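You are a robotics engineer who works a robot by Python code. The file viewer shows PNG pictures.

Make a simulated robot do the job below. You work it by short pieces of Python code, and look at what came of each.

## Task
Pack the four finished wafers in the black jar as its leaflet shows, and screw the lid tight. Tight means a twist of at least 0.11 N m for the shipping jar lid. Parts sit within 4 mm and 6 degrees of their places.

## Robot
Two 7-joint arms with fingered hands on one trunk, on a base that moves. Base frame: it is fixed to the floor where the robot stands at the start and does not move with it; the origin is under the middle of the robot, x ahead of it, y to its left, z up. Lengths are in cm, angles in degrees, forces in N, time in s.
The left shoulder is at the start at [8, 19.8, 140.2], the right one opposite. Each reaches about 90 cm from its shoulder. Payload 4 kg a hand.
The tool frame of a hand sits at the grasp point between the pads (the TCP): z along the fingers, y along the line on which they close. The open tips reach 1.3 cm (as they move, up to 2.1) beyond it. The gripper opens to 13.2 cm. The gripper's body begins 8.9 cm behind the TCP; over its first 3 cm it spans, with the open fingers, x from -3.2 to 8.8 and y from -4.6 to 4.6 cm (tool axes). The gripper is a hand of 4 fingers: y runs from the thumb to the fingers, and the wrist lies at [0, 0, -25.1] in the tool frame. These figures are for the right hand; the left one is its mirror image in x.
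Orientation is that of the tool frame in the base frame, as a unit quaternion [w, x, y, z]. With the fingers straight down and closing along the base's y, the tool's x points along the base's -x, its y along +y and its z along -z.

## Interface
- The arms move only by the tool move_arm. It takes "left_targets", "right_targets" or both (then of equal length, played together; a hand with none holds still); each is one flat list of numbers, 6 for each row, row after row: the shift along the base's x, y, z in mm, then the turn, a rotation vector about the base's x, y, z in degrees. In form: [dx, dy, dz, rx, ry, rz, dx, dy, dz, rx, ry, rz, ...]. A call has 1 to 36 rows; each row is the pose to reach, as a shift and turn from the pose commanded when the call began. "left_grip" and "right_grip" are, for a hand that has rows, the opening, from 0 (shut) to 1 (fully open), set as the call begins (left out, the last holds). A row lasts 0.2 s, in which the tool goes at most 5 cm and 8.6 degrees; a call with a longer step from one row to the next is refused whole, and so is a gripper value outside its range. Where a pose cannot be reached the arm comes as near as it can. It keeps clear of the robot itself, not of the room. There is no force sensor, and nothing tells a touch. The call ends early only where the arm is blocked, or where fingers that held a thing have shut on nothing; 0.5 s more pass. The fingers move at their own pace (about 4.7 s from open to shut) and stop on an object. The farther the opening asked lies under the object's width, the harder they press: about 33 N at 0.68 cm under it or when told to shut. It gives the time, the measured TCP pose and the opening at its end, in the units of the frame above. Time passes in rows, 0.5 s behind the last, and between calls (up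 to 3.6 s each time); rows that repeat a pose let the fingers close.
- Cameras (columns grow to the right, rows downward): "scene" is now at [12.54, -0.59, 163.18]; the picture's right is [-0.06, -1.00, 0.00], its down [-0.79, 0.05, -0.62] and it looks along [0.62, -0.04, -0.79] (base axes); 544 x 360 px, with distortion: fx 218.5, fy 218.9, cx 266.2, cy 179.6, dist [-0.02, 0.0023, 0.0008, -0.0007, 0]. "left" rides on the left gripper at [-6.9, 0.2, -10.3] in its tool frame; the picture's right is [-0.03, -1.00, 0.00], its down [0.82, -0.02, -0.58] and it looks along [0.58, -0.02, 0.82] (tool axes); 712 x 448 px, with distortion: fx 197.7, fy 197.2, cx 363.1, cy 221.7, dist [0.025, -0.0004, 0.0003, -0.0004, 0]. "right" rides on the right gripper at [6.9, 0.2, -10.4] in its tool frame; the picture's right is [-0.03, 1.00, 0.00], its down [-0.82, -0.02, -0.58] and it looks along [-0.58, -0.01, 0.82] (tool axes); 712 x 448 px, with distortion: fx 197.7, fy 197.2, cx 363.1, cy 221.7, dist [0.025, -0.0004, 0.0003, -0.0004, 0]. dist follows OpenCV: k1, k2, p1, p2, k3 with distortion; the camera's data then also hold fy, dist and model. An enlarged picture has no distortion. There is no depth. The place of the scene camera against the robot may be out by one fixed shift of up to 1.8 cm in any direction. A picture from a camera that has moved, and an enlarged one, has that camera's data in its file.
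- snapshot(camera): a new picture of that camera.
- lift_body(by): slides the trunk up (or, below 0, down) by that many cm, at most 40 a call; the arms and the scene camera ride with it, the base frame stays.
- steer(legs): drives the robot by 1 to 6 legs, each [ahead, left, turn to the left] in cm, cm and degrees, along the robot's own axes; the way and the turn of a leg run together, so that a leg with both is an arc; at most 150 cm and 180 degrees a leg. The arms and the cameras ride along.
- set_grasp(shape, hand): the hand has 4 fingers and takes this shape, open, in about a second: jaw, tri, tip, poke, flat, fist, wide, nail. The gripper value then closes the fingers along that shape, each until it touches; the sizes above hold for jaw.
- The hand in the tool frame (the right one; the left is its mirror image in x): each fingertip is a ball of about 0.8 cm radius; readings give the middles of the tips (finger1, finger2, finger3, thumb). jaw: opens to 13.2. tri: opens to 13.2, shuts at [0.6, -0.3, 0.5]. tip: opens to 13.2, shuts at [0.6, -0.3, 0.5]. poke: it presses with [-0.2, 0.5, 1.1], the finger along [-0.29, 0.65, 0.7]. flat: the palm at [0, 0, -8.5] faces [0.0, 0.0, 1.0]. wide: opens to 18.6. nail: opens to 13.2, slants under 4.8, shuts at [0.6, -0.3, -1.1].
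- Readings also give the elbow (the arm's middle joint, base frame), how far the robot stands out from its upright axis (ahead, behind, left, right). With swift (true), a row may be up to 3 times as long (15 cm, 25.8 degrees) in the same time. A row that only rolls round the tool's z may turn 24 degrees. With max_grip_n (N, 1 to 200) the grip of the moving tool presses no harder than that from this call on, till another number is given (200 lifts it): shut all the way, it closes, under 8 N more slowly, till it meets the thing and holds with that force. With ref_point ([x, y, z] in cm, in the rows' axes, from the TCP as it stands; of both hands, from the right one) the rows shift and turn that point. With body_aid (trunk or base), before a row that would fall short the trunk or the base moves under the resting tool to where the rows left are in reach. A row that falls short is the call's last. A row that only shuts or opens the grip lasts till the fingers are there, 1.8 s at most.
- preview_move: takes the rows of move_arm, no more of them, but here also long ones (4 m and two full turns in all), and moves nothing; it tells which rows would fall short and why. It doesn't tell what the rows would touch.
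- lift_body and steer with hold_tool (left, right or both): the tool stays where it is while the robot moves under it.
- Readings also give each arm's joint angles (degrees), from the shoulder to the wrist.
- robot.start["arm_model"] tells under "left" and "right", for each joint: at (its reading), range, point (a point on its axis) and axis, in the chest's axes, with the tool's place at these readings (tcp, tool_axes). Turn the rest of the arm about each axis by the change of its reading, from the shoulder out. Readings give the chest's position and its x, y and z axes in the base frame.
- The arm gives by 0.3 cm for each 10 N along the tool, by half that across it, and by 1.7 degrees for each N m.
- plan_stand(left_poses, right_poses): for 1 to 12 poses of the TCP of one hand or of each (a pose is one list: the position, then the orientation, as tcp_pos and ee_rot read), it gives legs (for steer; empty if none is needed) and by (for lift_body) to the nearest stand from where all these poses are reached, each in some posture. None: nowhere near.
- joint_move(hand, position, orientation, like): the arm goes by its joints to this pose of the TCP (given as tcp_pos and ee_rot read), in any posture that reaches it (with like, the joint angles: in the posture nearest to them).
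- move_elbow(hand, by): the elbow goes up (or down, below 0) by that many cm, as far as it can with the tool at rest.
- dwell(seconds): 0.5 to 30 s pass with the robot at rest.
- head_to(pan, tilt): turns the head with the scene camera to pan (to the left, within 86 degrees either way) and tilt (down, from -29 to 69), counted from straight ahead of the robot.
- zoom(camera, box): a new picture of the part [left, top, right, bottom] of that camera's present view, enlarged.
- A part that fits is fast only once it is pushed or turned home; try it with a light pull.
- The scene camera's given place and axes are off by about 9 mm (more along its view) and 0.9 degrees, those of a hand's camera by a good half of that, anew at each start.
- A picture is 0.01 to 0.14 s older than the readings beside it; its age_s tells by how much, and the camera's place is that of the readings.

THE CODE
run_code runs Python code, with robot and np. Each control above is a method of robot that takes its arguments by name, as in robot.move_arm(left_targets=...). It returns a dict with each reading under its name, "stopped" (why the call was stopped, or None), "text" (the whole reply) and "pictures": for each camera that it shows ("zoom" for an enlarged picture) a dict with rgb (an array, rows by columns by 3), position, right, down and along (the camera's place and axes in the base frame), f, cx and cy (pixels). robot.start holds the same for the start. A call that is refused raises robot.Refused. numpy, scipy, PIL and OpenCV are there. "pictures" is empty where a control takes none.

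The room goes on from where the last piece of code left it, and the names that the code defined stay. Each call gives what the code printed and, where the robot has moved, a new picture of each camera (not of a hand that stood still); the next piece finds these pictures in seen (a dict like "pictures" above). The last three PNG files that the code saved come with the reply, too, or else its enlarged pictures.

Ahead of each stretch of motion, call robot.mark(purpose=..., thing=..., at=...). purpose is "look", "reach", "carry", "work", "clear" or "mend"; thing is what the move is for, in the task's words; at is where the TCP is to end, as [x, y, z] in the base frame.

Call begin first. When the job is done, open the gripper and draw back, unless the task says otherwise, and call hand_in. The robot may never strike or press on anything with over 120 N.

Request:
begin()

```text
The code runs in /workdir/runs/start0.
time_s: 0.0
left_tcp_pos: [36.2, 14.25, 98.75]
left_ee_rot: [0.001, 0.001, 1.0, 0.0]
left_gripper_width: 13.21
left_shape: jaw
left_fingertips: [[-1.71, 7.46, 0.51], [1.81, 7.38, 0.54], [1.8, -7.38, 0.57], [-1.8, -7.47, 0.56]]
left_joint angles: [-11.3, -45.0, 72.9, 85.3, 118.9, 149.1, -139.8]
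left_elbow: [7.38, 20.08, 114.8]
right_tcp_pos: [35.23, -16.56, 105.54]
right_ee_rot: [0.0, 0.0, 1.0, 0.0]
right_gripper_width: 13.19
right_shape: jaw
right_fingertips: [[1.83, 7.34, 0.51], [-1.87, 7.36, 0.51], [-1.81, -7.43, 0.48], [1.84, -7.4, 0.49]]
right_joint angles: [-6.8, -57.5, 93.4, 82.1, 106.1, 163.6, 22.9]
right_elbow: [6.5, -19.78, 119.62]
trunk travel left (down, up): [-81.1, 2.9]
robot x, y, heading: [-0.22, 0.41, 0.1]
stands out: [45.6, 27.5, 28.4, 27.5]
chest position: [0.12, -0.02, 140.12]
chest axes: [[1.0, 0.0, -0.0008], [0.0, 1.0, 0.0], [0.0008, 0.0, 1.0]]
head pan, tilt: [-3.5, 51.9]
at 0 s; pictures: scene, right, left
```

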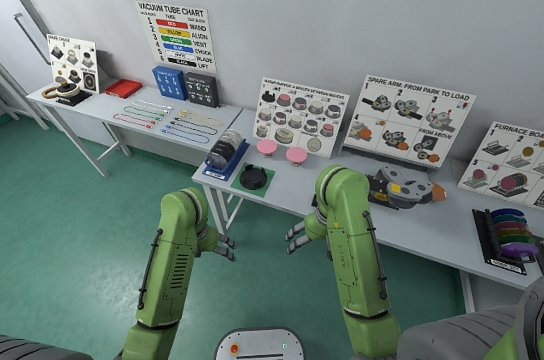

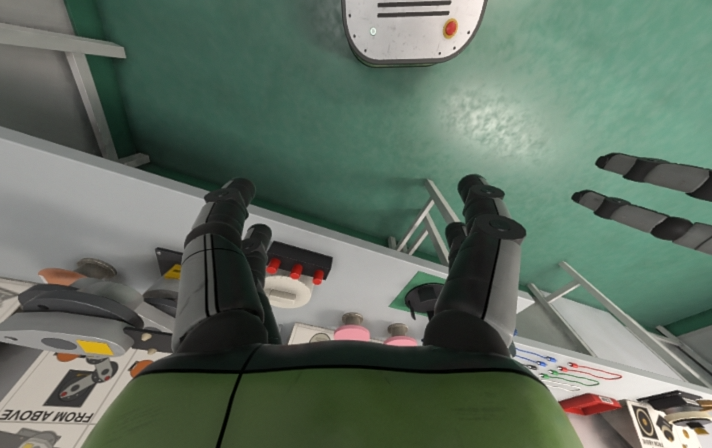

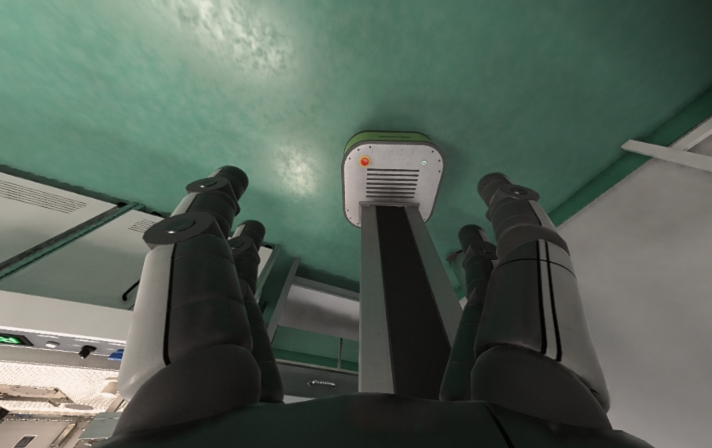

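```python
from PIL import Image
import json
print(robot.start.keys())
print(robot.start["arm_model"])
def save(p,name,scale=1):
    im=Image.fromarray(p['rgb'])
    if scale!=1: im=im.resize((int(im.width*scale),int(im.height*scale)),Image.LANCZOS)
    im.save(name)
z1=robot.zoom(camera="scene",box=[250,70,355,162])
p=z1['pictures']['zoom']; print({k:v for k,v in p.items() if k!='rgb'}, p['rgb'].shape)
save(p,'a.png')
z2=robot.zoom(camera="scene",box=[195,120,325,210])
save(z2['pictures']['zoom'],'b.png')
```

```text
dict_keys(['stopped', 'text', 'time_s', 'left_tcp_pos', 'left_ee_rot', 'left_gripper_width', 'left_shape', 'left_fingertips', 'left_joint angles', 'left_elbow', 'right_tcp_pos', 'right_ee_rot', 'right_gripper_width', 'right_shape', 'right_fingertips', 'right_joint angles', 'right_elbow', 'trunk travel left (down, up)', 'robot x, y, heading', 'stands out', 'chest position', 'chest axes', 'head pan, tilt', 'pictures', 'arm_model'])
{'left': {'at': [-11.32, -45.0, 72.95, 85.27, 118.93, 149.13, -139.76], 'range': [[-107.0, 107.0], [-66.0, 124.0], [-26.0, 95.0], [2.0, 147.0], [-164.0, 164.0], [-164.0, 164.0], [-172.0, 172.0]], 'point': [[7.88, 19.76, 10.02], [7.89, 19.76, 0.02], [-3.75, 22.09, -11.86], [7.1, 19.92, -25.0], [17.29, 17.88, -24.46], [35.98, 14.14, -16.26], [35.99, 14.13, -23.26]], 'axis': [[-0.0008, 0.0, 1.0], [-0.1962, -0.9806, -0.0001], [-0.1962, -0.9806, -0.0001], [-0.1962, -0.9806, -0.0001], [-0.9009, 0.1803, -0.3949], [-0.6619, 0.5596, 0.4988], [-0.0014, 0.0007, 1.0]], 'slides': [False, False, False, False, False, False, False], 'tcp': [36.02, 14.12, -41.4], 'tool_axes': [[-1.0, -0.0003, -0.0014], [-0.0003, 1.0, -0.0007], [0.0014, -0.0007, -1.0]]}, 'right': {'at': [-6.75, -57.49, 93.41, 82.06, 106.1, 163.56, 22.86], 'range': [[-107.0, 107.0],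 [-66.0, 124.0], [-26.0, 95.0], [2.0, 147.0], [-164.0, 164.0], [-164.0, 164.0], [-172.0, 172.0]], 'point': [[7.88, -19.75, 10.03], [7.89, -19.75, 0.02], [-6.17, -21.41, -9.02], [6.52, -19.91, -20.49], [16.76, -18.7, -19.09], [34.95, -16.54, -9.34], [34.96, -16.54, -16.34]], 'axis': [[0.0008, 0.0, -1.0], [0.1176, -0.9931, 0.0001], [0.1176, -0.9931, 0.0001], [0.1176, -0.9931, 0.0001], [0.8766, 0.1039, 0.4698], [0.7984, 0.3364, -0.4994], [0.001, -0.0001, -1.0]], 'slides': [False, False, False, False, False, False, False], 'tcp': [34.97, -16.55, -34.47], 'tool_axes': [[-1.0, -0.0001, -0.001], [0.0, 1.0, -0.0001], [0.001, -0.0001, -1.0]]}}
{'position': array([ 12.54,  -0.59, 163.18]), 'right': array([-0.0618, -0.9981,  0.    ]), 'down': array([-0.786 ,  0.0487, -0.6163]), 'along': array([ 0.6151, -0.0381, -0.7875]), 'f': 842.6, 'cx': 130.1, 'cy': 426.2, 'age_s': 0.075} (358, 544, 3)
at 0 s; pictures: a.png, b.png
```

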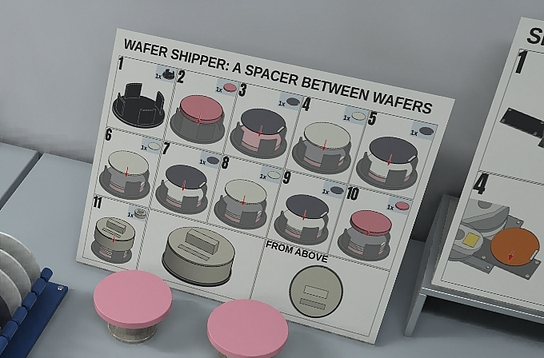

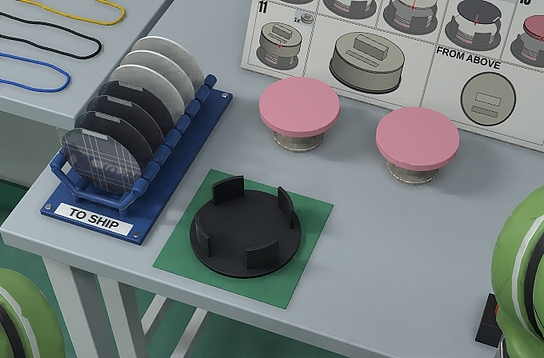

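```python
def zoom(cam,box,name,scale=2):
    z=robot.zoom(camera=cam,box=box); p=z['pictures']['zoom']; save(p,name,scale); return p
zl1=zoom("scene",[255,82,310,128],'a.png')
zl2=zoom("scene",[295,90,350,140],'b.png')
zl3=zoom("scene",[250,115,330,160],'c.png')
```

```text
at 0 s; pictures: a.png, b.png, c.png
```

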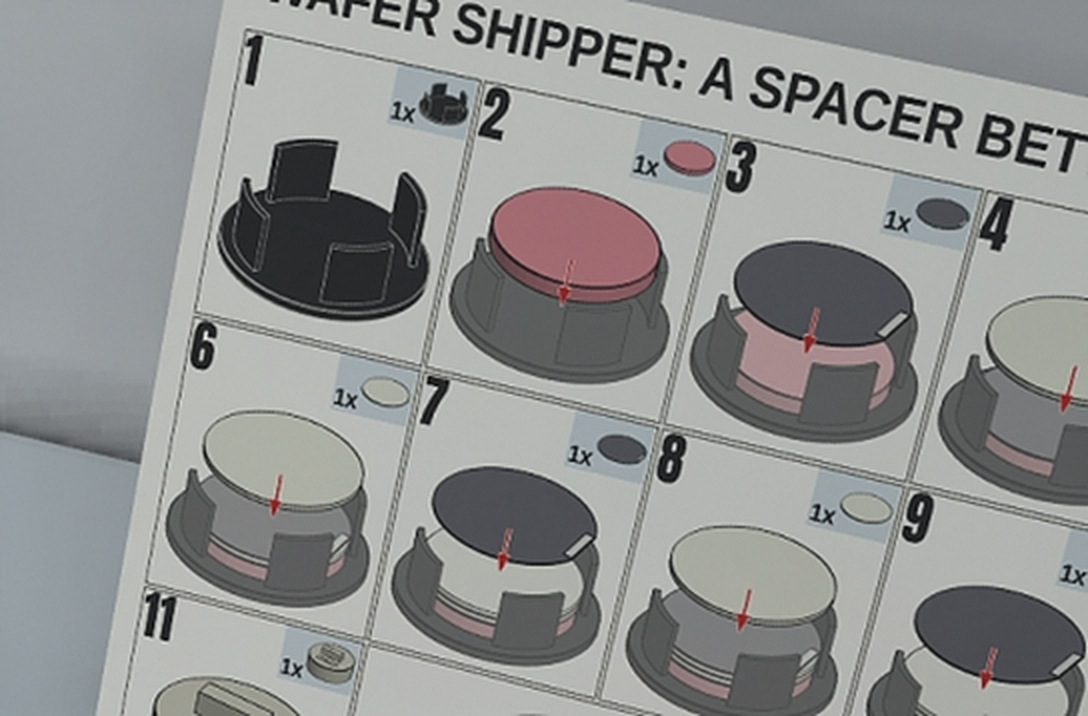

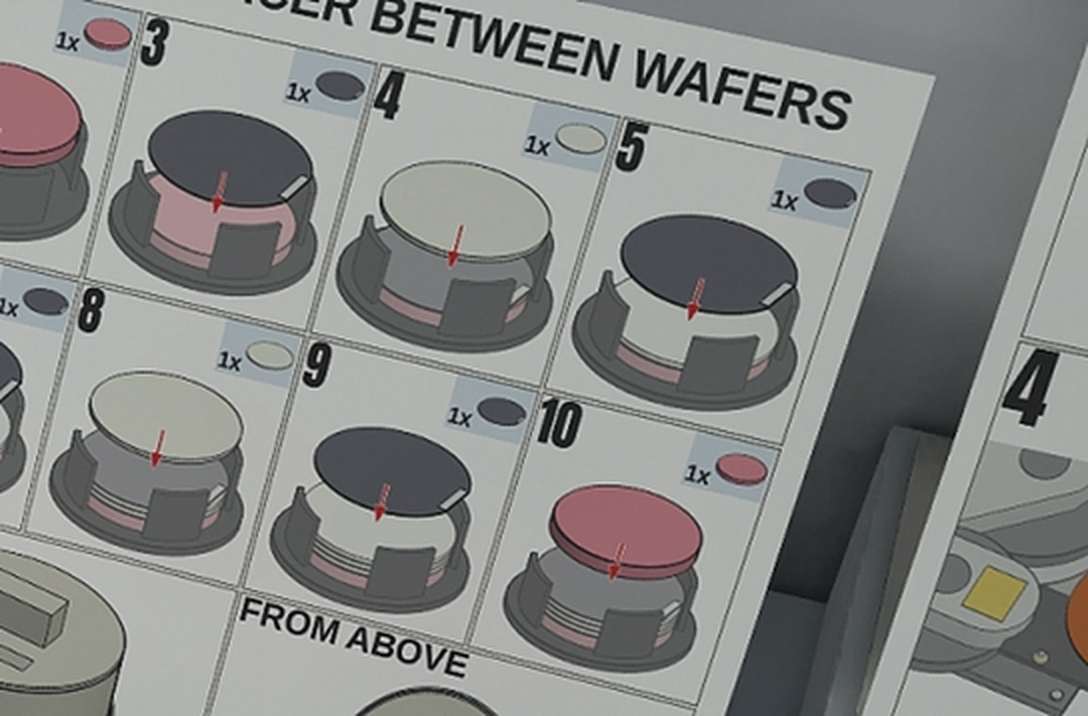

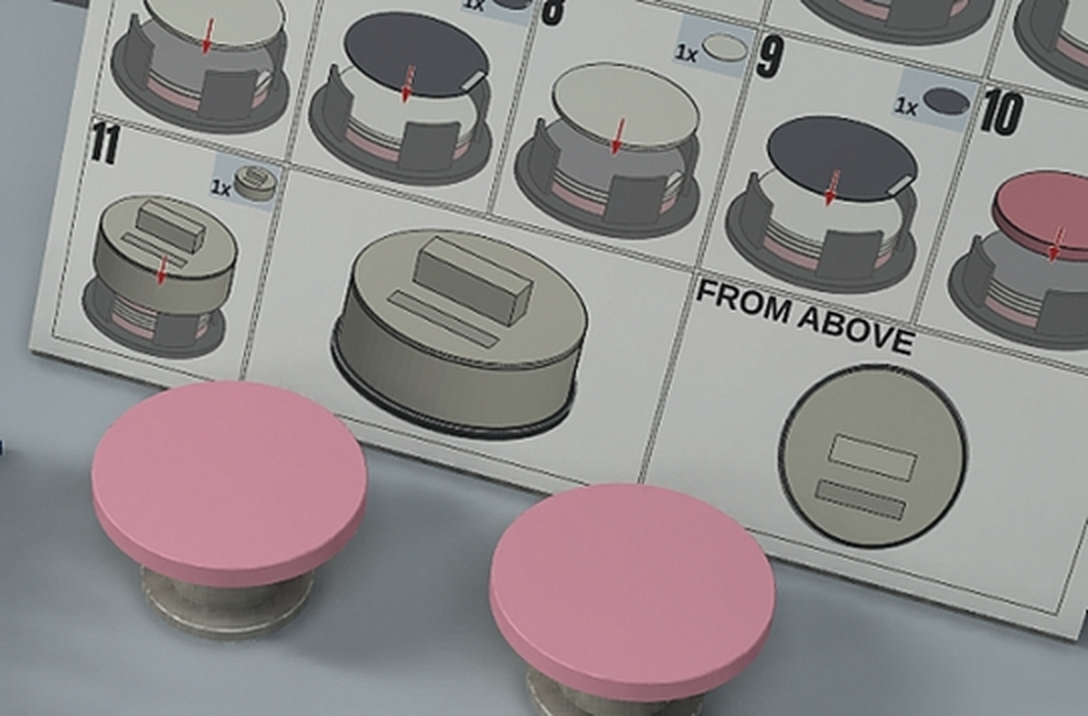

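```python
zr=zoom("scene",[198,126,258,184],'a.png')
zj=zoom("scene",[226,158,286,200],'b.png')
zl=zoom("right",[240,230,440,350],'c.png')
```

```text
at 0 s; pictures: a.png, b.png, c.png
```

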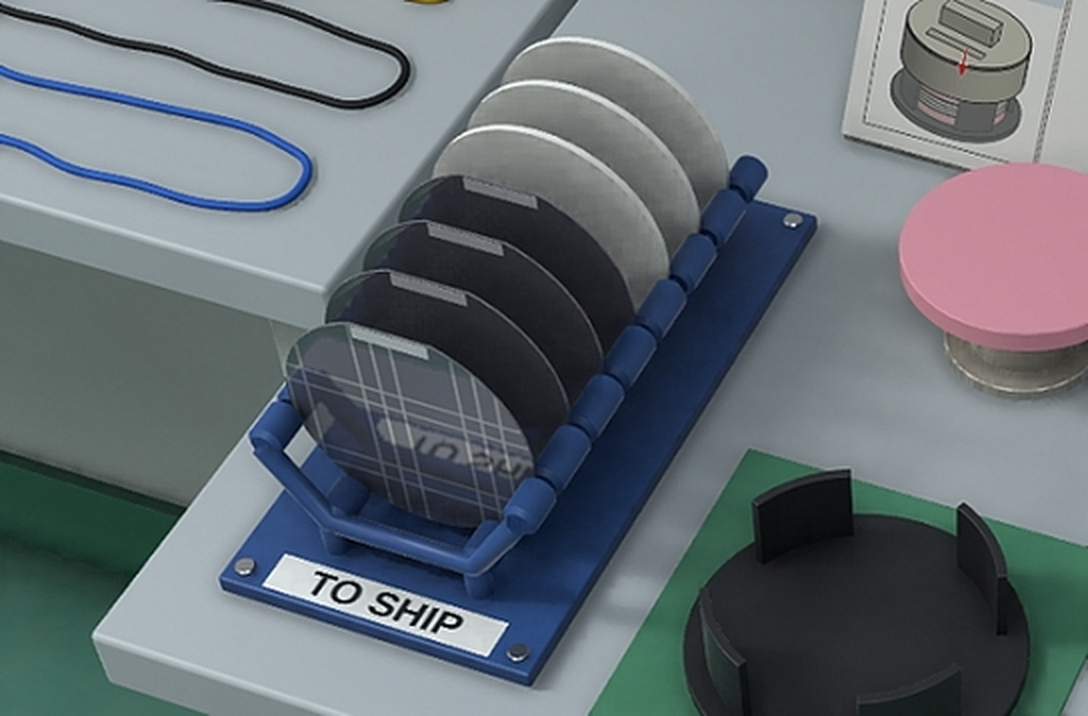

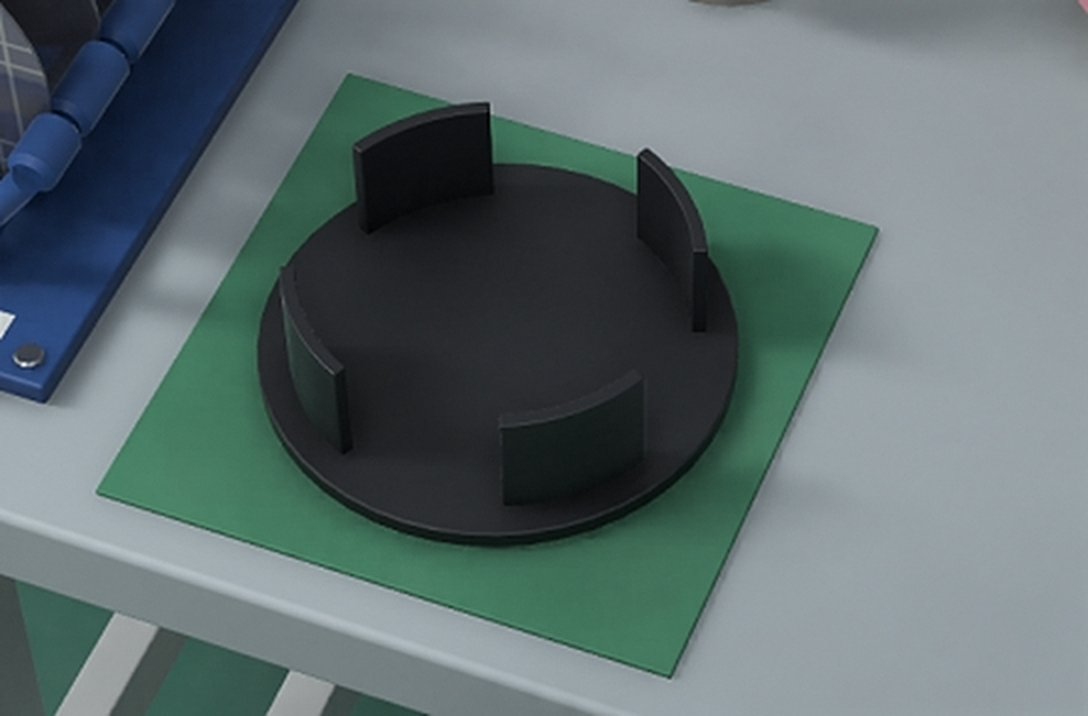

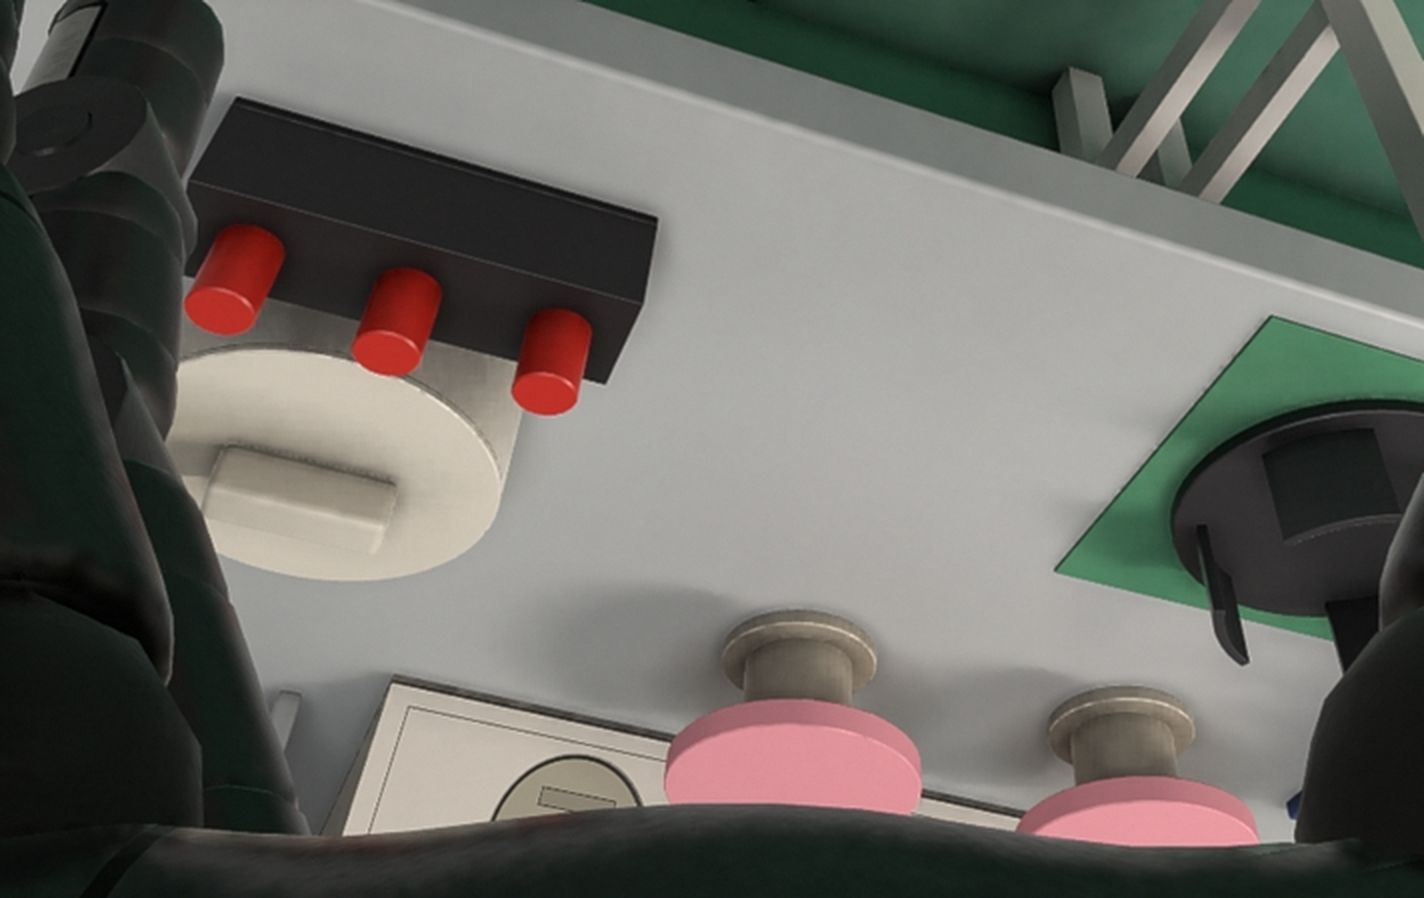

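```python
import cv2
from scipy.spatial.transform import Rotation as Rot
from scipy.optimize import least_squares
np.set_printoptions(precision=2,suppress=True,linewidth=150)
def ray(p,u,v,s=1):
    # u,v in saved picture of scale s
    u=(u+0.5)/s-0.5; v=(v+0.5)/s-0.5
    f=p['f']; fy=p.get('fy',f)
    x=(u-p['cx'])/f; y=(v-p['cy'])/fy
    if 'dist' in p and p['dist'] is not None:
        K=np.array([[f,0,p['cx']],[0,fy,p['cy']],[0,0,1.]])
        x,y=cv2.undistortPoints(np.array([[[u,v]]],float),K,np.array(p['dist'],float))[0,0]
    d=np.array(p['along'])+x*np.array(p['right'])+y*np.array(p['down'])
    return np.array(p['position'],float), d/np.linalg.norm(d)
def onz(p,u,v,z,s=1):
    o,d=ray(p,u,v,s); return o+d*(z-o[2])/d[2]
def tri(rays):
    A=np.zeros((3,3));b=np.zeros(3)
    for o,d in rays:
        M=np.eye(3)-np.outer(d,d);A+=M;b+=M@o
    X=np.linalg.solve(A,b)
    return X,[np.linalg.norm(np.cross(X-o,d)) for o,d in rays]
def proj(p,X,s=1):
    X=np.atleast_2d(np.array(X,float))-np.array(p['position'])
    z=X@np.array(p['along']); x=X@np.array(p['right'])/z; y=X@np.array(p['down'])/z
    f=p['f']; fy=p.get('fy',f)
    if 'dist' in p and p['dist'] is not None:
        k1,k2,p1,p2,k3=p['dist']; r2=x*x+y*y; c=1+k1*r2+k2*r2**2+k3*r2**3
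        x,y=x*c+2*p1*x*y+p2*(r2+2*x*x), y*c+p1*(r2+2*y*y)+2*p2*x*y
    u=f*x+p['cx']; v=fy*y+p['cy']
    return np.stack([(u+0.5)*s-0.5,(v+0.5)*s-0.5],1)
print({k:v for k,v in robot.start['pictures']['right'].items() if k!='rgb'})
print({k:v for k,v in robot.start['pictures']['left'].items() if k!='rgb'})
print({k:v for k,v in robot.start['pictures']['scene'].items() if k!='rgb'})
print('mat near right',tri([ray(zj,671,677,2),ray(zl,1272,316,2)]))
print('mat far right',tri([ray(zj,878,229,2),ray(zl,1055,571,2)]))
print('foam R',tri([ray(zl3,632,582,2),ray(zl,793,780,2)]))
for z in [74,76,78,80]:
    c=[onz(zj,*q,z,2) for q in [(671,677),(878,229),(349,73),(96,492)]]
    print(z,np.array(c),[np.linalg.norm(c[i]-c[i-1]) for i in range(4)])
```

```text
{'position': array([ 28.16, -16.43, 115.87]), 'right': array([ 0.02,  1.  , -0.  ]), 'down': array([ 0.82, -0.02,  0.58]), 'along': array([ 0.58, -0.01, -0.82]), 'f': 197.7, 'cx': 363.1, 'cy': 221.7, 'fy': 197.2, 'dist': array([ 0.03, -0.  ,  0.  , -0.  ,  0.  ]), 'model': 'radial', 'age_s': 0.075}
{'position': array([ 43.1 ,  14.33, 108.87]), 'right': array([ 0.03, -1.  ,  0.  ]), 'down': array([-0.82, -0.02,  0.58]), 'along': array([-0.58, -0.02, -0.82]), 'f': 197.7, 'cx': 363.1, 'cy': 221.7, 'fy': 197.2, 'dist': array([ 0.03, -0.  ,  0.  , -0.  ,  0.  ]), 'model': 'radial', 'age_s': 0.078}
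{'position': array([ 12.54,  -0.59, 163.18]), 'right': array([-0.06, -1.  ,  0.  ]), 'down': array([-0.79,  0.05, -0.62]), 'along': array([ 0.62, -0.04, -0.79]), 'f': 218.5, 'cx': 266.2, 'cy': 179.6, 'fy': 218.9, 'dist': array([-0.02,  0.  ,  0.  , -0.  ,  0.  ]), 'model': 'radial', 'age_s': 0.075}
mat near right (array([66.01, -3.18, 82.78]), [np.float64(0.7375280465905707), np.float64(0.7375280465905747)])
mat far right (array([79.67, -9.89, 83.83]), [np.float64(0.7981165525626359), np.float64(0.7981165525626336)])
foam R (array([ 85.14, -20.24,  89.19]), [np.float64(0.7331290986543498), np.float64(0.7331290986543378)])
74 [[ 71.16  -2.87  74.  ]
 [ 87.42 -10.22  74.  ]
 [ 95.05   6.25  74.  ]
 [ 78.72  13.73  74.  ]] [np.float64(18.24497410528221), np.float64(17.84710025306744), np.float64(18.158253157610158), np.float64(17.95912911079794)]
76 [[ 69.85  -2.82  76.  ]
 [ 85.75 -10.01  76.  ]
 [ 93.2    6.1   76.  ]
 [ 77.24  13.41  76.  ]] [np.float64(17.835802225818604), np.float64(17.446851312653283), np.float64(17.751026130079094), np.float64(17.55636774926402)]
78 [[68.53 -2.77 78.  ]
 [84.07 -9.79 78.  ]
 [91.35  5.95 78.  ]
 [75.75 13.09 78.  ]] [np.float64(17.426630346354994), np.float64(17.046602372239118), np.float64(17.34379910254802), np.float64(17.153606387730058)]
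80 [[67.22 -2.72 80.  ]
 [82.39 -9.58 80.  ]
 [89.5   5.79 80.  ]
 [74.27 12.77 80.  ]] [np.float64(17.017458466891394), np.float64(16.646353431824963), np.float64(16.936572075016954), np.float64(16.75084502619612)]
at 0 s; pictures: none, as the robot has not moved
```

```python
ZT=83.0
c=[onz(zj,*q,ZT+0.1,2) for q in [(671,677),(878,229),(349,73),(96,492)]]
print(np.array(c),[np.linalg.norm(c[i]-c[i-1]) for i in range(4)])
vv=(c[1]-c[0]+c[2]-c[3]); uu=(c[0]-c[3]+c[1]-c[2])
print(np.degrees(np.arctan2(vv[1],vv[0])),np.degrees(np.arctan2(uu[1],uu[0]))+90)
TH=np.radians(-24.5); V=np.array([np.cos(TH),np.sin(TH),0]); U=np.array([np.sin(TH),-np.cos(TH),0]); Z=np.array([0,0,1.])
O=np.mean(c,0); O[2]=ZT
def tob(X): X=np.array(X)-O; return np.array([X@U,X@V,X@Z])
def frb(u,v,w): return O+u*U+v*V+w*Z
# jar fit: post k centre angle, side, radius idx, height idx
obs=[(135,+1,0,0,367,233),(135,-1,0,0,494,193),(135,1,0,1,362,151),(135,-1,0,1,490,107),(135,1,1,1,353,145),(135,-1,1,1,488,101),
(45,1,0,0,638,237),(45,-1,0,0,694,331),(45,1,0,1,638,155),(45,-1,0,1,694,253),(45,1,1,1,646,148),(45,-1,1,1,707,251),(45,-1,1,0,705,330),
(-45,-1,1,0,504,505),(-45,1,1,0,646,459),(-45,-1,1,1,501,427),(-45,1,1,1,644,378),(-45,-1,0,1,499,418),(-45,1,0,1,636,371),
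(-135,1,1,0,342,453),(-135,1,0,0,352,447),(-135,1,1,1,335,377),(-135,1,0,1,345,369),(-135,-1,1,1,278,268),(-135,-1,0,1,290,266)]
def res(x):
    cu,cv_,yaw,ha,ri,ro,h=x; r=[]
    for a,s,ir,ih,u,v in obs:
        an=np.radians(a+s*ha+yaw); rr=[ri,ro][ir]
        r+=list(proj(zj,frb(cu+rr*np.cos(an),cv_+rr*np.sin(an),0.7+h*ih),2)[0]-[u,v])
    return r
s=least_squares(res,[0,0,0,20,5.2,5.5,3.5]);print(s.x,np.std(s.fun))
for q in [(258,345),(739,345),(520,163),(490,537)]:
    b=tob(onz(zj,*q,ZT+0.7,2));print(b,np.hypot(b[0]-s.x[0],b[1]-s.x[1]))
print('bench edge',tob(onz(zj,0,505,ZT,2)),tob(onz(zj,640,705,ZT,2)))
print('bench corner',tob(onz(zr,92,635,ZT,2)))
print('rack plate',[tob(onz(zr,*q,ZT+0.6,2)) for q in [(219,577),(531,675),(818,214)]])
print('foam',[tob(onz(zl3,*q,ZT+6,2)) for q in [(92,472),(368,478),(230,380),(230,570),(491,580),(775,586),(632,483),(632,683)]])
print('robot',tob([0,0,0]))
za=zoom("scene",[200,145,236,178],'a.png')
zb=zoom("scene",[212,126,252,160],'b.png')
zc=zoom("right",[560,130,712,270],'c.png')
```

```text
[[65.18 -2.64 83.1 ]
 [79.78 -9.24 83.1 ]
 [86.63  5.56 83.1 ]
 [71.97 12.27 83.1 ]] [np.float64(16.383242053722793), np.float64(16.025967574183003), np.float64(16.305370182343818), np.float64(16.12656491581857)]
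-24.469415898512832 -24.658092691369077
[-0.    0.14  0.02 20.73  5.3   5.63  3.41] 1.7052317470412899
[-6.05 -2.4   0.7 ] 6.555259413870216
[6.15 2.27 0.7 ] 6.5095119839278945
[-1.95  6.19  0.7 ] 6.359121329113377
[ 2.34 -6.03  0.7 ] 6.600686427701397
bench edge [-10.41  -9.27   0.  ] [ 7.74 -9.05 -0.  ]
bench corner [-27.63  -9.51   0.  ]
rack plate [array([-24.24,  -5.67,   0.6 ]), array([-10.85,  -5.64,   0.6 ]), array([-10.89,  21.25,   0.6 ])]
foam [array([-4.47, 15.43,  6.  ]), array([ 4.96, 18.71,  6.  ]), array([-1.57, 21.85,  6.  ]), array([ 1.97, 12.57,  6.  ]), array([10.69, 15.38,  6.  ]), array([20.06, 18.66,  6.  ]), array([13.95, 21.87,  6.  ]), array([16.67, 12.42,  6.  ])]
robot [ 32.82 -68.44 -83.  ]
at 0 s; pictures: a.png, b.png, c.png
```

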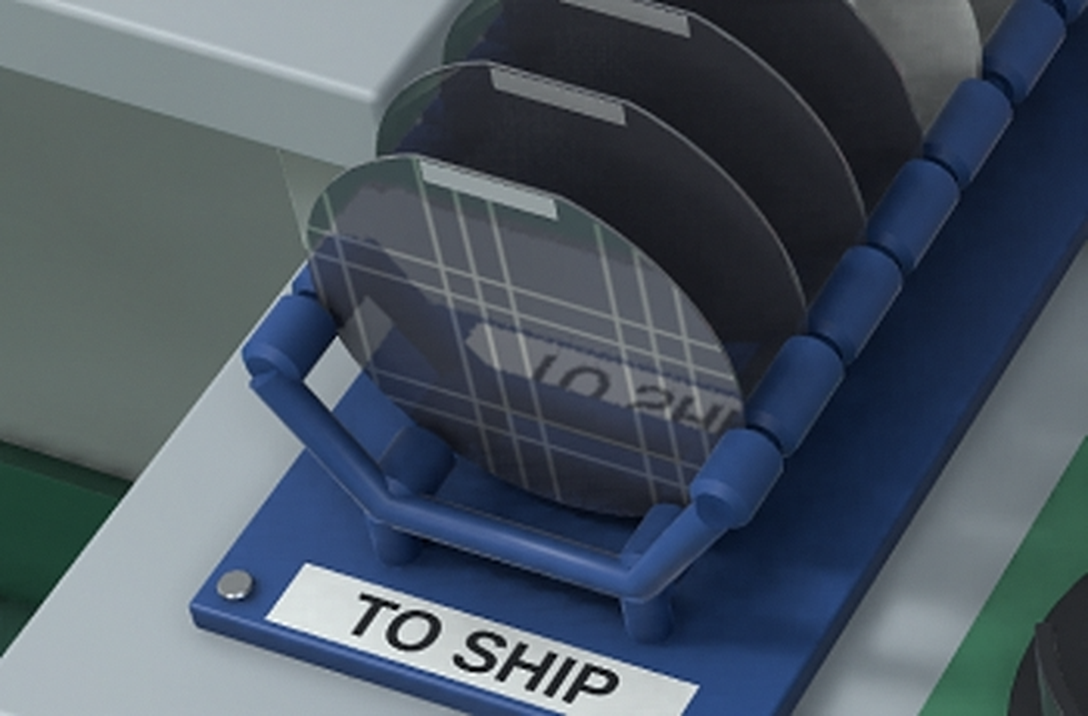

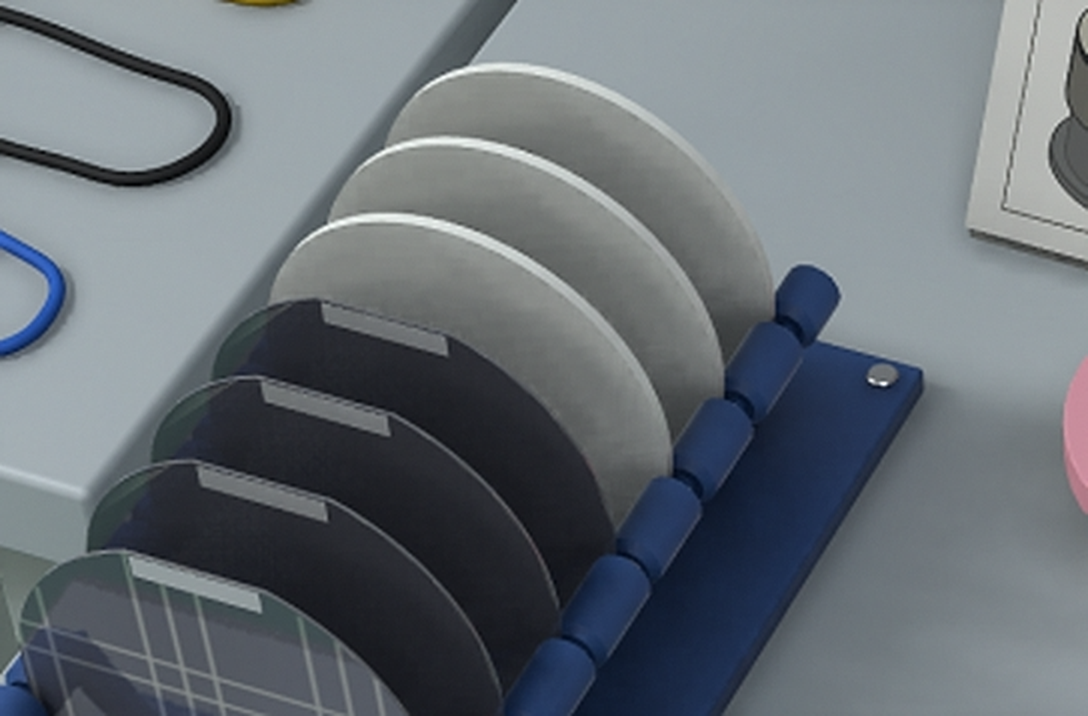

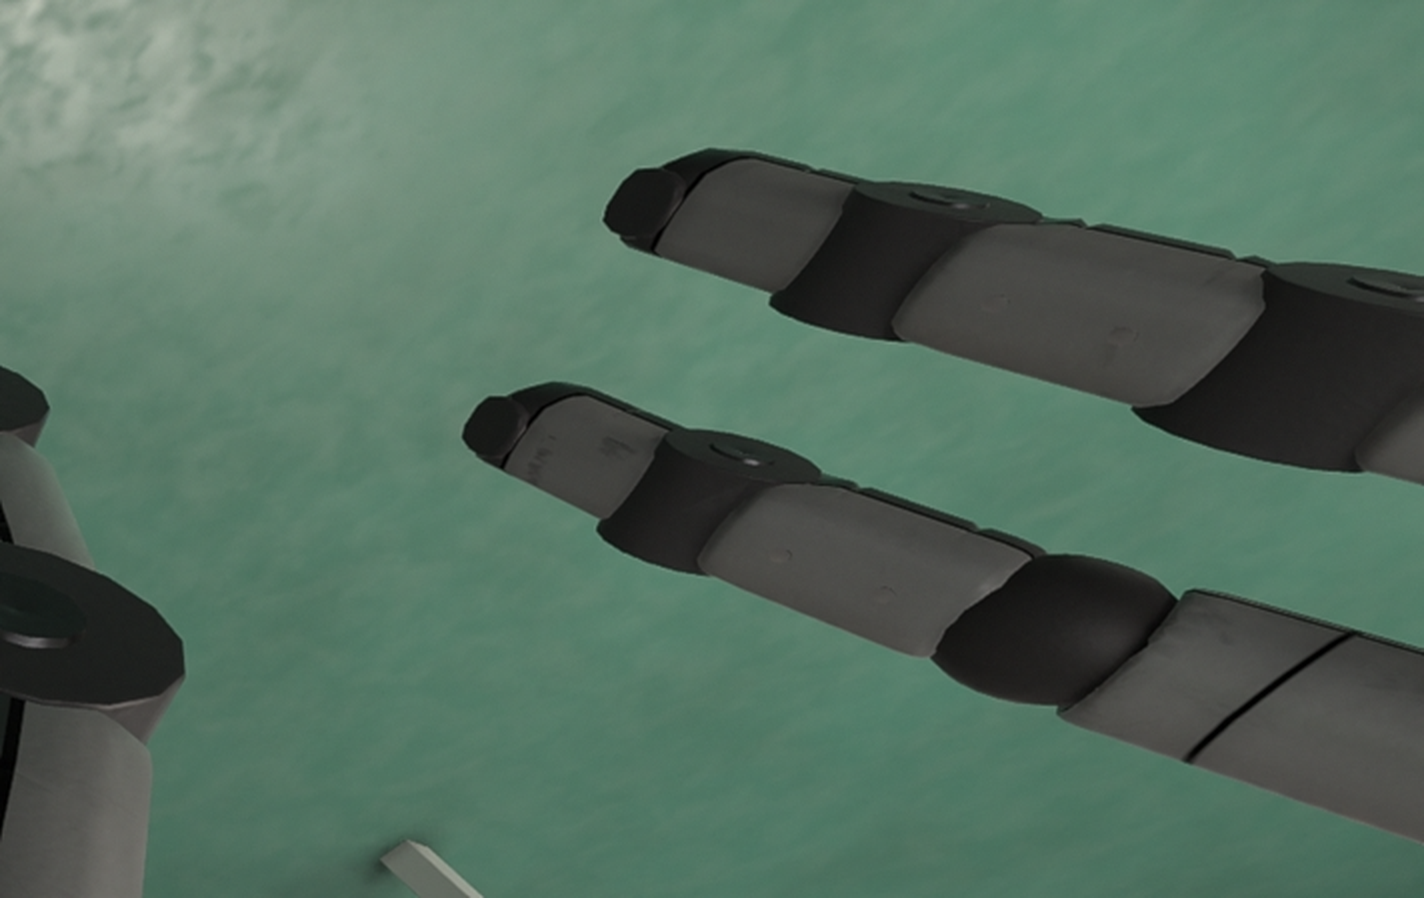

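```python
AM=robot.start['arm_model']
def fk(hand,q,full=False):
    m=AM[hand]; R=np.eye(3); t=np.zeros(3); pts=[];axs=[]
    for i in range(7):
        a=np.array(m['axis'][i]);a=a/np.linalg.norm(a);p=np.array(m['point'][i])
        pts.append(R@p+t);axs.append(R@a)
        Ri=Rot.from_rotvec(a*np.radians(q[i]-m['at'][i])).as_matrix()
        t=t+R@(p-Ri@p);R=R@Ri
    P=R@np.array(m['tcp'])+t; Rt=R@np.array(m['tool_axes']).T
    return (P,Rt,np.array(pts),np.array(axs)) if full else (P,Rt)
def ik(hand,P,Rt,q0,it=100):
    q=np.array(q0,float); rg=np.array(AM[hand]['range'])
    for k in range(it):
        p,R,pts,axs=fk(hand,q,True)
        e=np.r_[P-p,20*Rot.from_matrix(Rt@R.T).as_rotvec()]
        if np.linalg.norm(e)<0.02 and k>2:break
        J=np.vstack([np.cross(axs,p-pts).T,20*axs.T])
        n=np.linalg.norm(e); e2=e*min(1,5/n) if n>0 else e
        w=np.ones(7)
        for _ in range(3):
            Jw=J*w; dq=w*(Jw.T@np.linalg.solve(Jw@Jw.T+0.5*np.eye(6),e2))
            qn=q+np.degrees(dq); bad=((qn<rg[:,0])|(qn>rg[:,1]))&(w>0)
            if not bad.any():break
            w[bad]=0
        q=np.clip(qn,rg[:,0],rg[:,1])
    return q,np.linalg.norm(e)
# rack geometry: label ends are symmetric about the rack's middle
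def onu(p,a,b,u,s=2):
    o,d=ray(p,a,b,s); ob=tob(o); db=np.array([d@U,d@V,d@Z]); return ob+db*(u-ob[0])/db[0]
def onv(p,a,b,v,s=2):
    o,d=ray(p,a,b,s); ob=tob(o); db=np.array([d@U,d@V,d@Z]); return ob+db*(v-ob[1])/db[1]
uc=-17.55
for q in [(194,574),(262,485),(325,399),(384,320)]: print('flat',onu(zb,*q,uc))
# rail ends
for w in [4.8,5.0,5.2,5.4]:
    print(w,onu(za,270,355,uc-w),onu(za,722,505,uc+w))
for q in [(762,437),(822,345),(880,255),(935,168),(988,88)]: print('slot',onu(za,*q,uc+5.1))
for q in [(305,240),(330,190),(400,153),(560,195),(650,255),(745,410),(630,517),(500,483),(400,408)]: print(onv(za,*q,0.6))
print('lid',[tob(onz(zl,*q,ZT+4.2,2)) for q in [(502,485),(350,580),(280,348)]])
zd=zoom("scene",[180,170,330,290],'a.png')
ze=zoom("right",[330,140,620,330],'b.png')
zf=zoom("scene",[275,205,335,262],'c.png')
```

```text
flat [-17.55  -0.51  11.12]
flat [-17.55   2.43  11.05]
flat [-17.55   5.28  11.06]
flat [-17.55   8.03  11.04]
4.8 [-22.35  -2.96   6.47] [-12.75  -1.61   4.16]
5.0 [-22.55  -2.74   6.18] [-12.55  -1.88   4.53]
5.2 [-22.75  -2.53   5.89] [-12.35  -2.15   4.9 ]
5.4 [-22.95  -2.32   5.6 ] [-12.15  -2.42   5.27]
slot [-12.45  -0.13   4.89]
slot [-12.45   2.7    4.91]
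slot [-12.45   5.53   4.95]
slot [-12.45   8.31   5.04]
slot [-12.45  11.04   5.02]
[-23.71   0.6    6.02]
[-22.63   0.6    7.93]
[-20.52   0.6    9.78]
[-16.72   0.6    9.92]
[-14.81   0.6    8.84]
[-13.26   0.6    4.67]
[-16.93   0.6   -0.34]
[-20.27   0.6   -0.55]
[-22.47   0.6    1.1 ]
lid [array([31.22,  7.12,  4.2 ]), array([34.79, 14.74,  4.2 ]), array([39.23,  3.  ,  4.2 ])]
at 0 s; pictures: a.png, b.png, c.png
```

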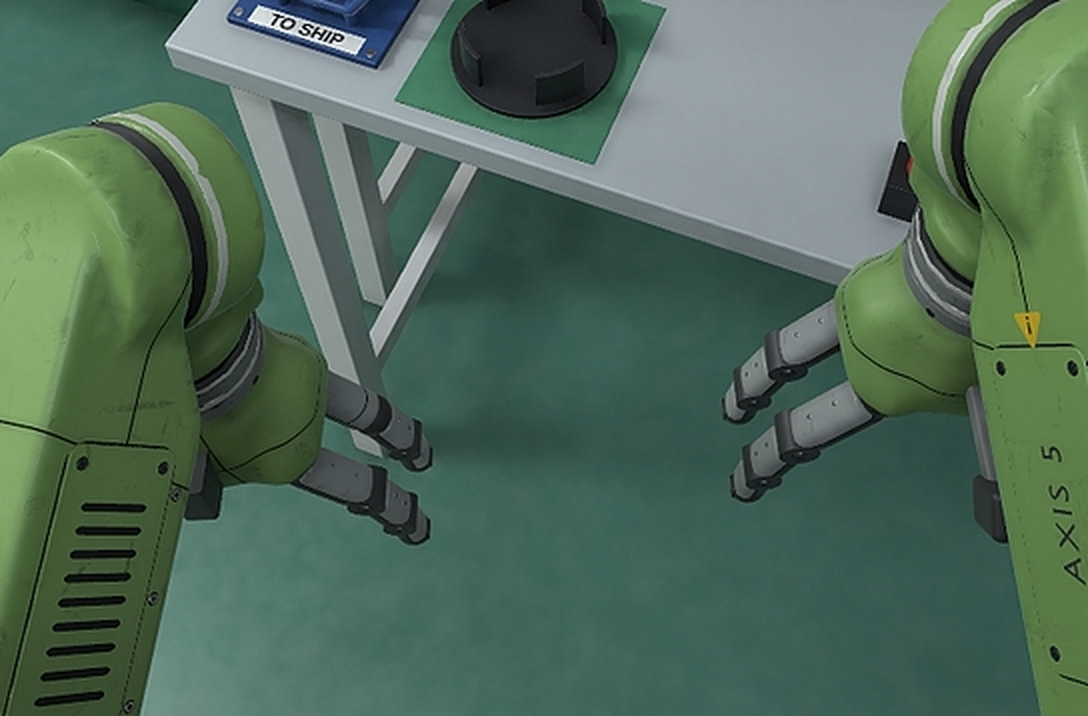

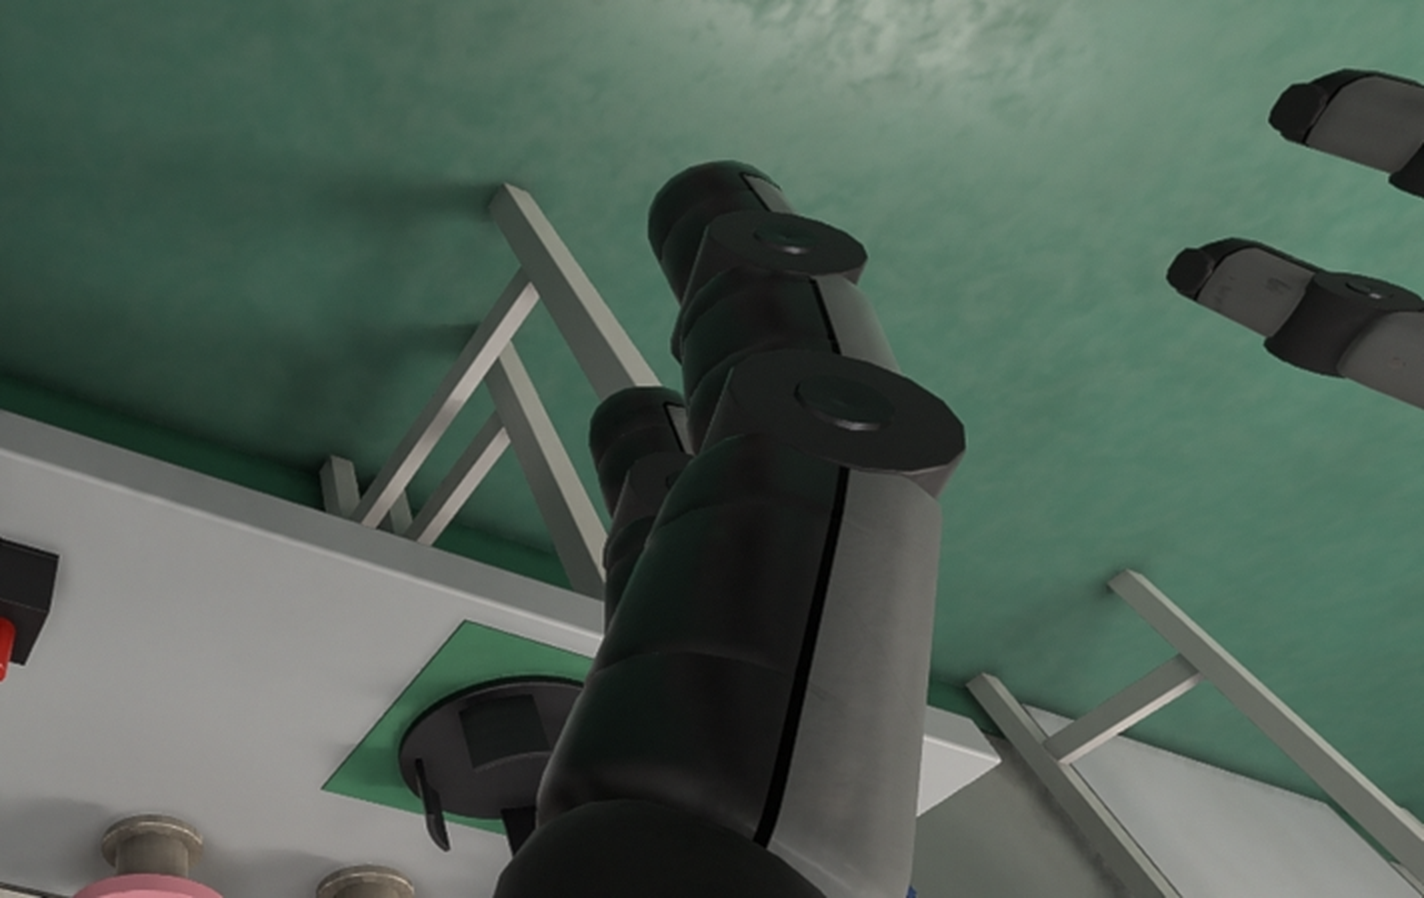

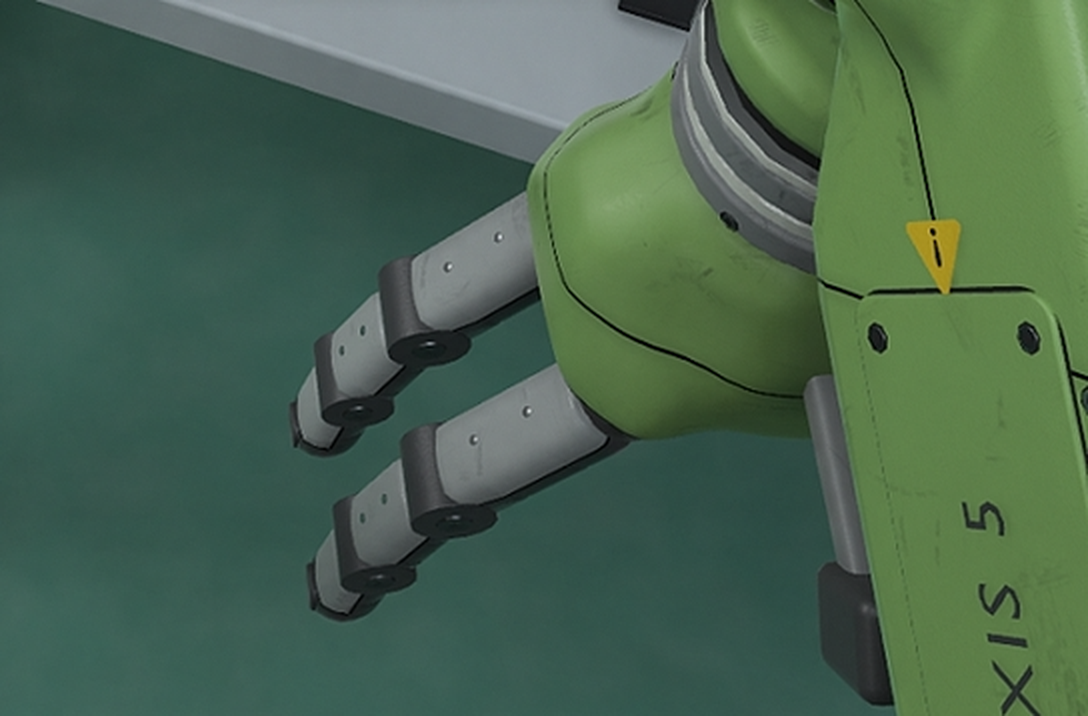

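```python
def Rb(hand,alpha,yaw):
    # tool axes in bench frame (u,v,z): fingers along +v pitched down by alpha, camera on top, then yaw about z
    a=np.radians(alpha); z=np.array([0,np.cos(a),-np.sin(a)]); c=np.array([0,np.sin(a),np.cos(a)])
    x=c if hand=='right' else -c
    return Rot.from_euler('z',yaw,degrees=True).as_matrix()@np.stack([x,np.cross(z,x),z],1)
def tochest(P,R,st):
    u0,v0,hd,zc=st; h=np.radians(hd)
    C=np.array([[-np.sin(h),np.cos(h),0],[-np.cos(h),-np.sin(h),0],[0,0,1]])
    return C@(np.array(P)-[u0,v0,zc-ZT]),C@R
def path(keys,n=8):
    out=[]
    for a,b in zip(keys[:-1],keys[1:]):
        for t in np.linspace(0,1,n+1)[1:]: out.append(np.array(a)*(1-t)+np.array(b)*t)
    return out
def follow(hand,keys,st,q0,verbose=False):
    q=np.array(q0,float); worst=0; mm=999; rg=np.array(AM[hand]['range'])
    for i,k in enumerate([keys[0]]+path(keys)):
        P,R=tochest(k[:3],Rb(hand,k[3],k[4]),st)
        mid=rg.mean(1); 
        q,e=ik(hand,P,R,q+0.03*(mid-q),40); worst=max(worst,e)
        if verbose and i%8==0: print(k,q.round(0),round(e,2))
    return worst,q
keys=[(0,17,14,90,0),(0,17,5.5,90,0),(0,0,10,90,0),(0,0,1.2,90,0),(0,0,14,90,0),(-17.5,-5,14,15,0),(-17.5,-0.5,7.2,12,0),(-17.5,8,7.2,18,0),(-17.5,0,18,15,0),(0,0,10,102,-90),(0,0,2,102,-90),(0,0,14,102,-90),(-17.5,13,18,52,0),(-17.5,16,7.2,52,0),(-17.5,16,20,52,0),(0,0,10,108,0),(0,0,2,108,0)]
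import itertools,time
t0=time.time()
for hand in ['right','left']:
  for sgn in [1,-1]:
    best=[]
    for st in itertools.product([-25,-12,0,12],[-58,-48,-40],[0],[143,130,118]):
        q0=np.array(AM[hand]['at'],float); q0[4]*=sgn; q0[5]*=sgn
        P,R=tochest(keys[0][:3],Rb(hand,90,0),st)
        c=[ik(hand,P,R,np.r_[q0[:6],j7]) for j7 in (-120,0,120)]
        q=min(c,key=lambda a:a[1])[0]
        w,_=follow(hand,keys,st,q); best.append((round(w,2),st,q.round(0)))
    best.sort(key=lambda a:a[0]); print(hand,sgn,time.time()-t0); [print('  ',b) for b in best[:7]]
```

```text
right 1 11.791541576385498
   (np.float64(0.0), (-25, -48, 0, 130), array([   5.,   37.,   56.,    6.,  138.,  122., -138.]))
   (np.float64(0.0), (-25, -40, 0, 143), array([   6.,    9.,   49.,   42.,  137.,  124., -140.]))
   (np.float64(0.0), (-12, -48, 0, 130), array([  -8.,   38.,   54.,    7.,  137.,  123., -125.]))
   (np.float64(0.0), (-12, -40, 0, 143), array([  -9.,   11.,   44.,   46.,  136.,  126., -125.]))
   (np.float64(0.0), (0, -48, 0, 130), array([ -19.,   49.,   26.,   28.,  133.,  130., -118.]))
   (np.float64(0.0), (0, -40, 0, 143), array([ -22.,   18.,   53.,   19.,  144.,  111., -104.]))
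   (np.float64(0.0), (0, -40, 0, 130), array([ -22.,   21.,   56.,   35.,  121.,  146., -127.]))
right -1 36.35419249534607
   (np.float64(6.89), (-25, -58, 0, 143), array([  4.,  65.,  -8.,  27.,  27., -90., 112.]))
   (np.float64(7.7), (-25, -40, 0, 143), array([   6.,   42.,  -25.,   93.,   55., -141.,  139.]))
   (np.float64(8.45), (-12, -58, 0, 143), array([ -7.,  66.,  -8.,  26.,  27., -92., 124.]))
   (np.float64(15.19), (-25, -48, 0, 143), array([   5.,   44.,    4.,   48.,   40., -118.,  125.]))
   (np.float64(16.51), (-12, -40, 0, 143), array([  -9.,    7.,   59.,   29.,   39., -117.,  138.]))
   (np.float64(17.36), (-25, -58, 0, 130), array([   4.,   74.,    1.,   17.,   34., -106.,  119.]))
   (np.float64(18.61), (-25, -40, 0, 130), array([   6.,    9.,   72.,   31.,   59., -146.,  142.]))
left 1 52.40546011924744
   (np.float64(1.84), (-12, -40, 0, 143), array([-33.,  44.,  16.,  30., 145., 110., -93.]))
   (np.float64(4.26), (12, -48, 0, 143), array([  -8.,   39.,   23.,   29.,  144.,  111., -118.]))
   (np.float64(4.36), (12, -40, 0, 143), array([  -9.,    7.,   61.,   26.,  142.,  115., -119.]))
   (np.float64(5.34), (-25, -40, 0, 130), array([-42.,  77.,  -8.,  25., 144., 111., -83.]))
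   (np.float64(5.42), (12, -48, 0, 130), array([  -8.,   37.,   42.,   28.,  129.,  135., -133.]))
   (np.float64(5.87), (12, -40, 0, 130), array([  -9.,    9.,   83.,   13.,  131.,  133., -130.]))
   (np.float64(6.13), (-12, -48, 0, 143), array([-30.,  63.,   4.,  13., 152.,  88., -85.]))
left -1 71.52143883705139
   (np.float64(0.0), (12, -48, 0, 130), array([  -8.,   37.,   53.,   10.,   44., -125.,  141.]))
   (np.float64(0.02), (12, -48, 0, 143), array([  -8.,   38.,   30.,   19.,   34., -106.,  131.]))
   (np.float64(0.02), (12, -40, 0, 143), array([  -9.,    7.,   61.,   27.,   39., -116.,  138.]))
   (np.float64(0.44), (0, -48, 0, 130), array([ -19.,   49.,   35.,   15.,   43., -123.,  152.]))
   (np.float64(1.89), (0, -48, 0, 143), array([ -19.,   57.,    0.,   28.,   32., -103.,  141.]))
   (np.float64(3.88), (12, -58, 0, 130), array([  -7.,   81.,  -10.,   20.,   33., -104.,  129.]))
   (np.float64(4.91), (12, -40, 0, 130), array([  -9.,    9.,   77.,   23.,   54., -139.,  153.]))
at 0 s; pictures: none, as the robot has not moved
```

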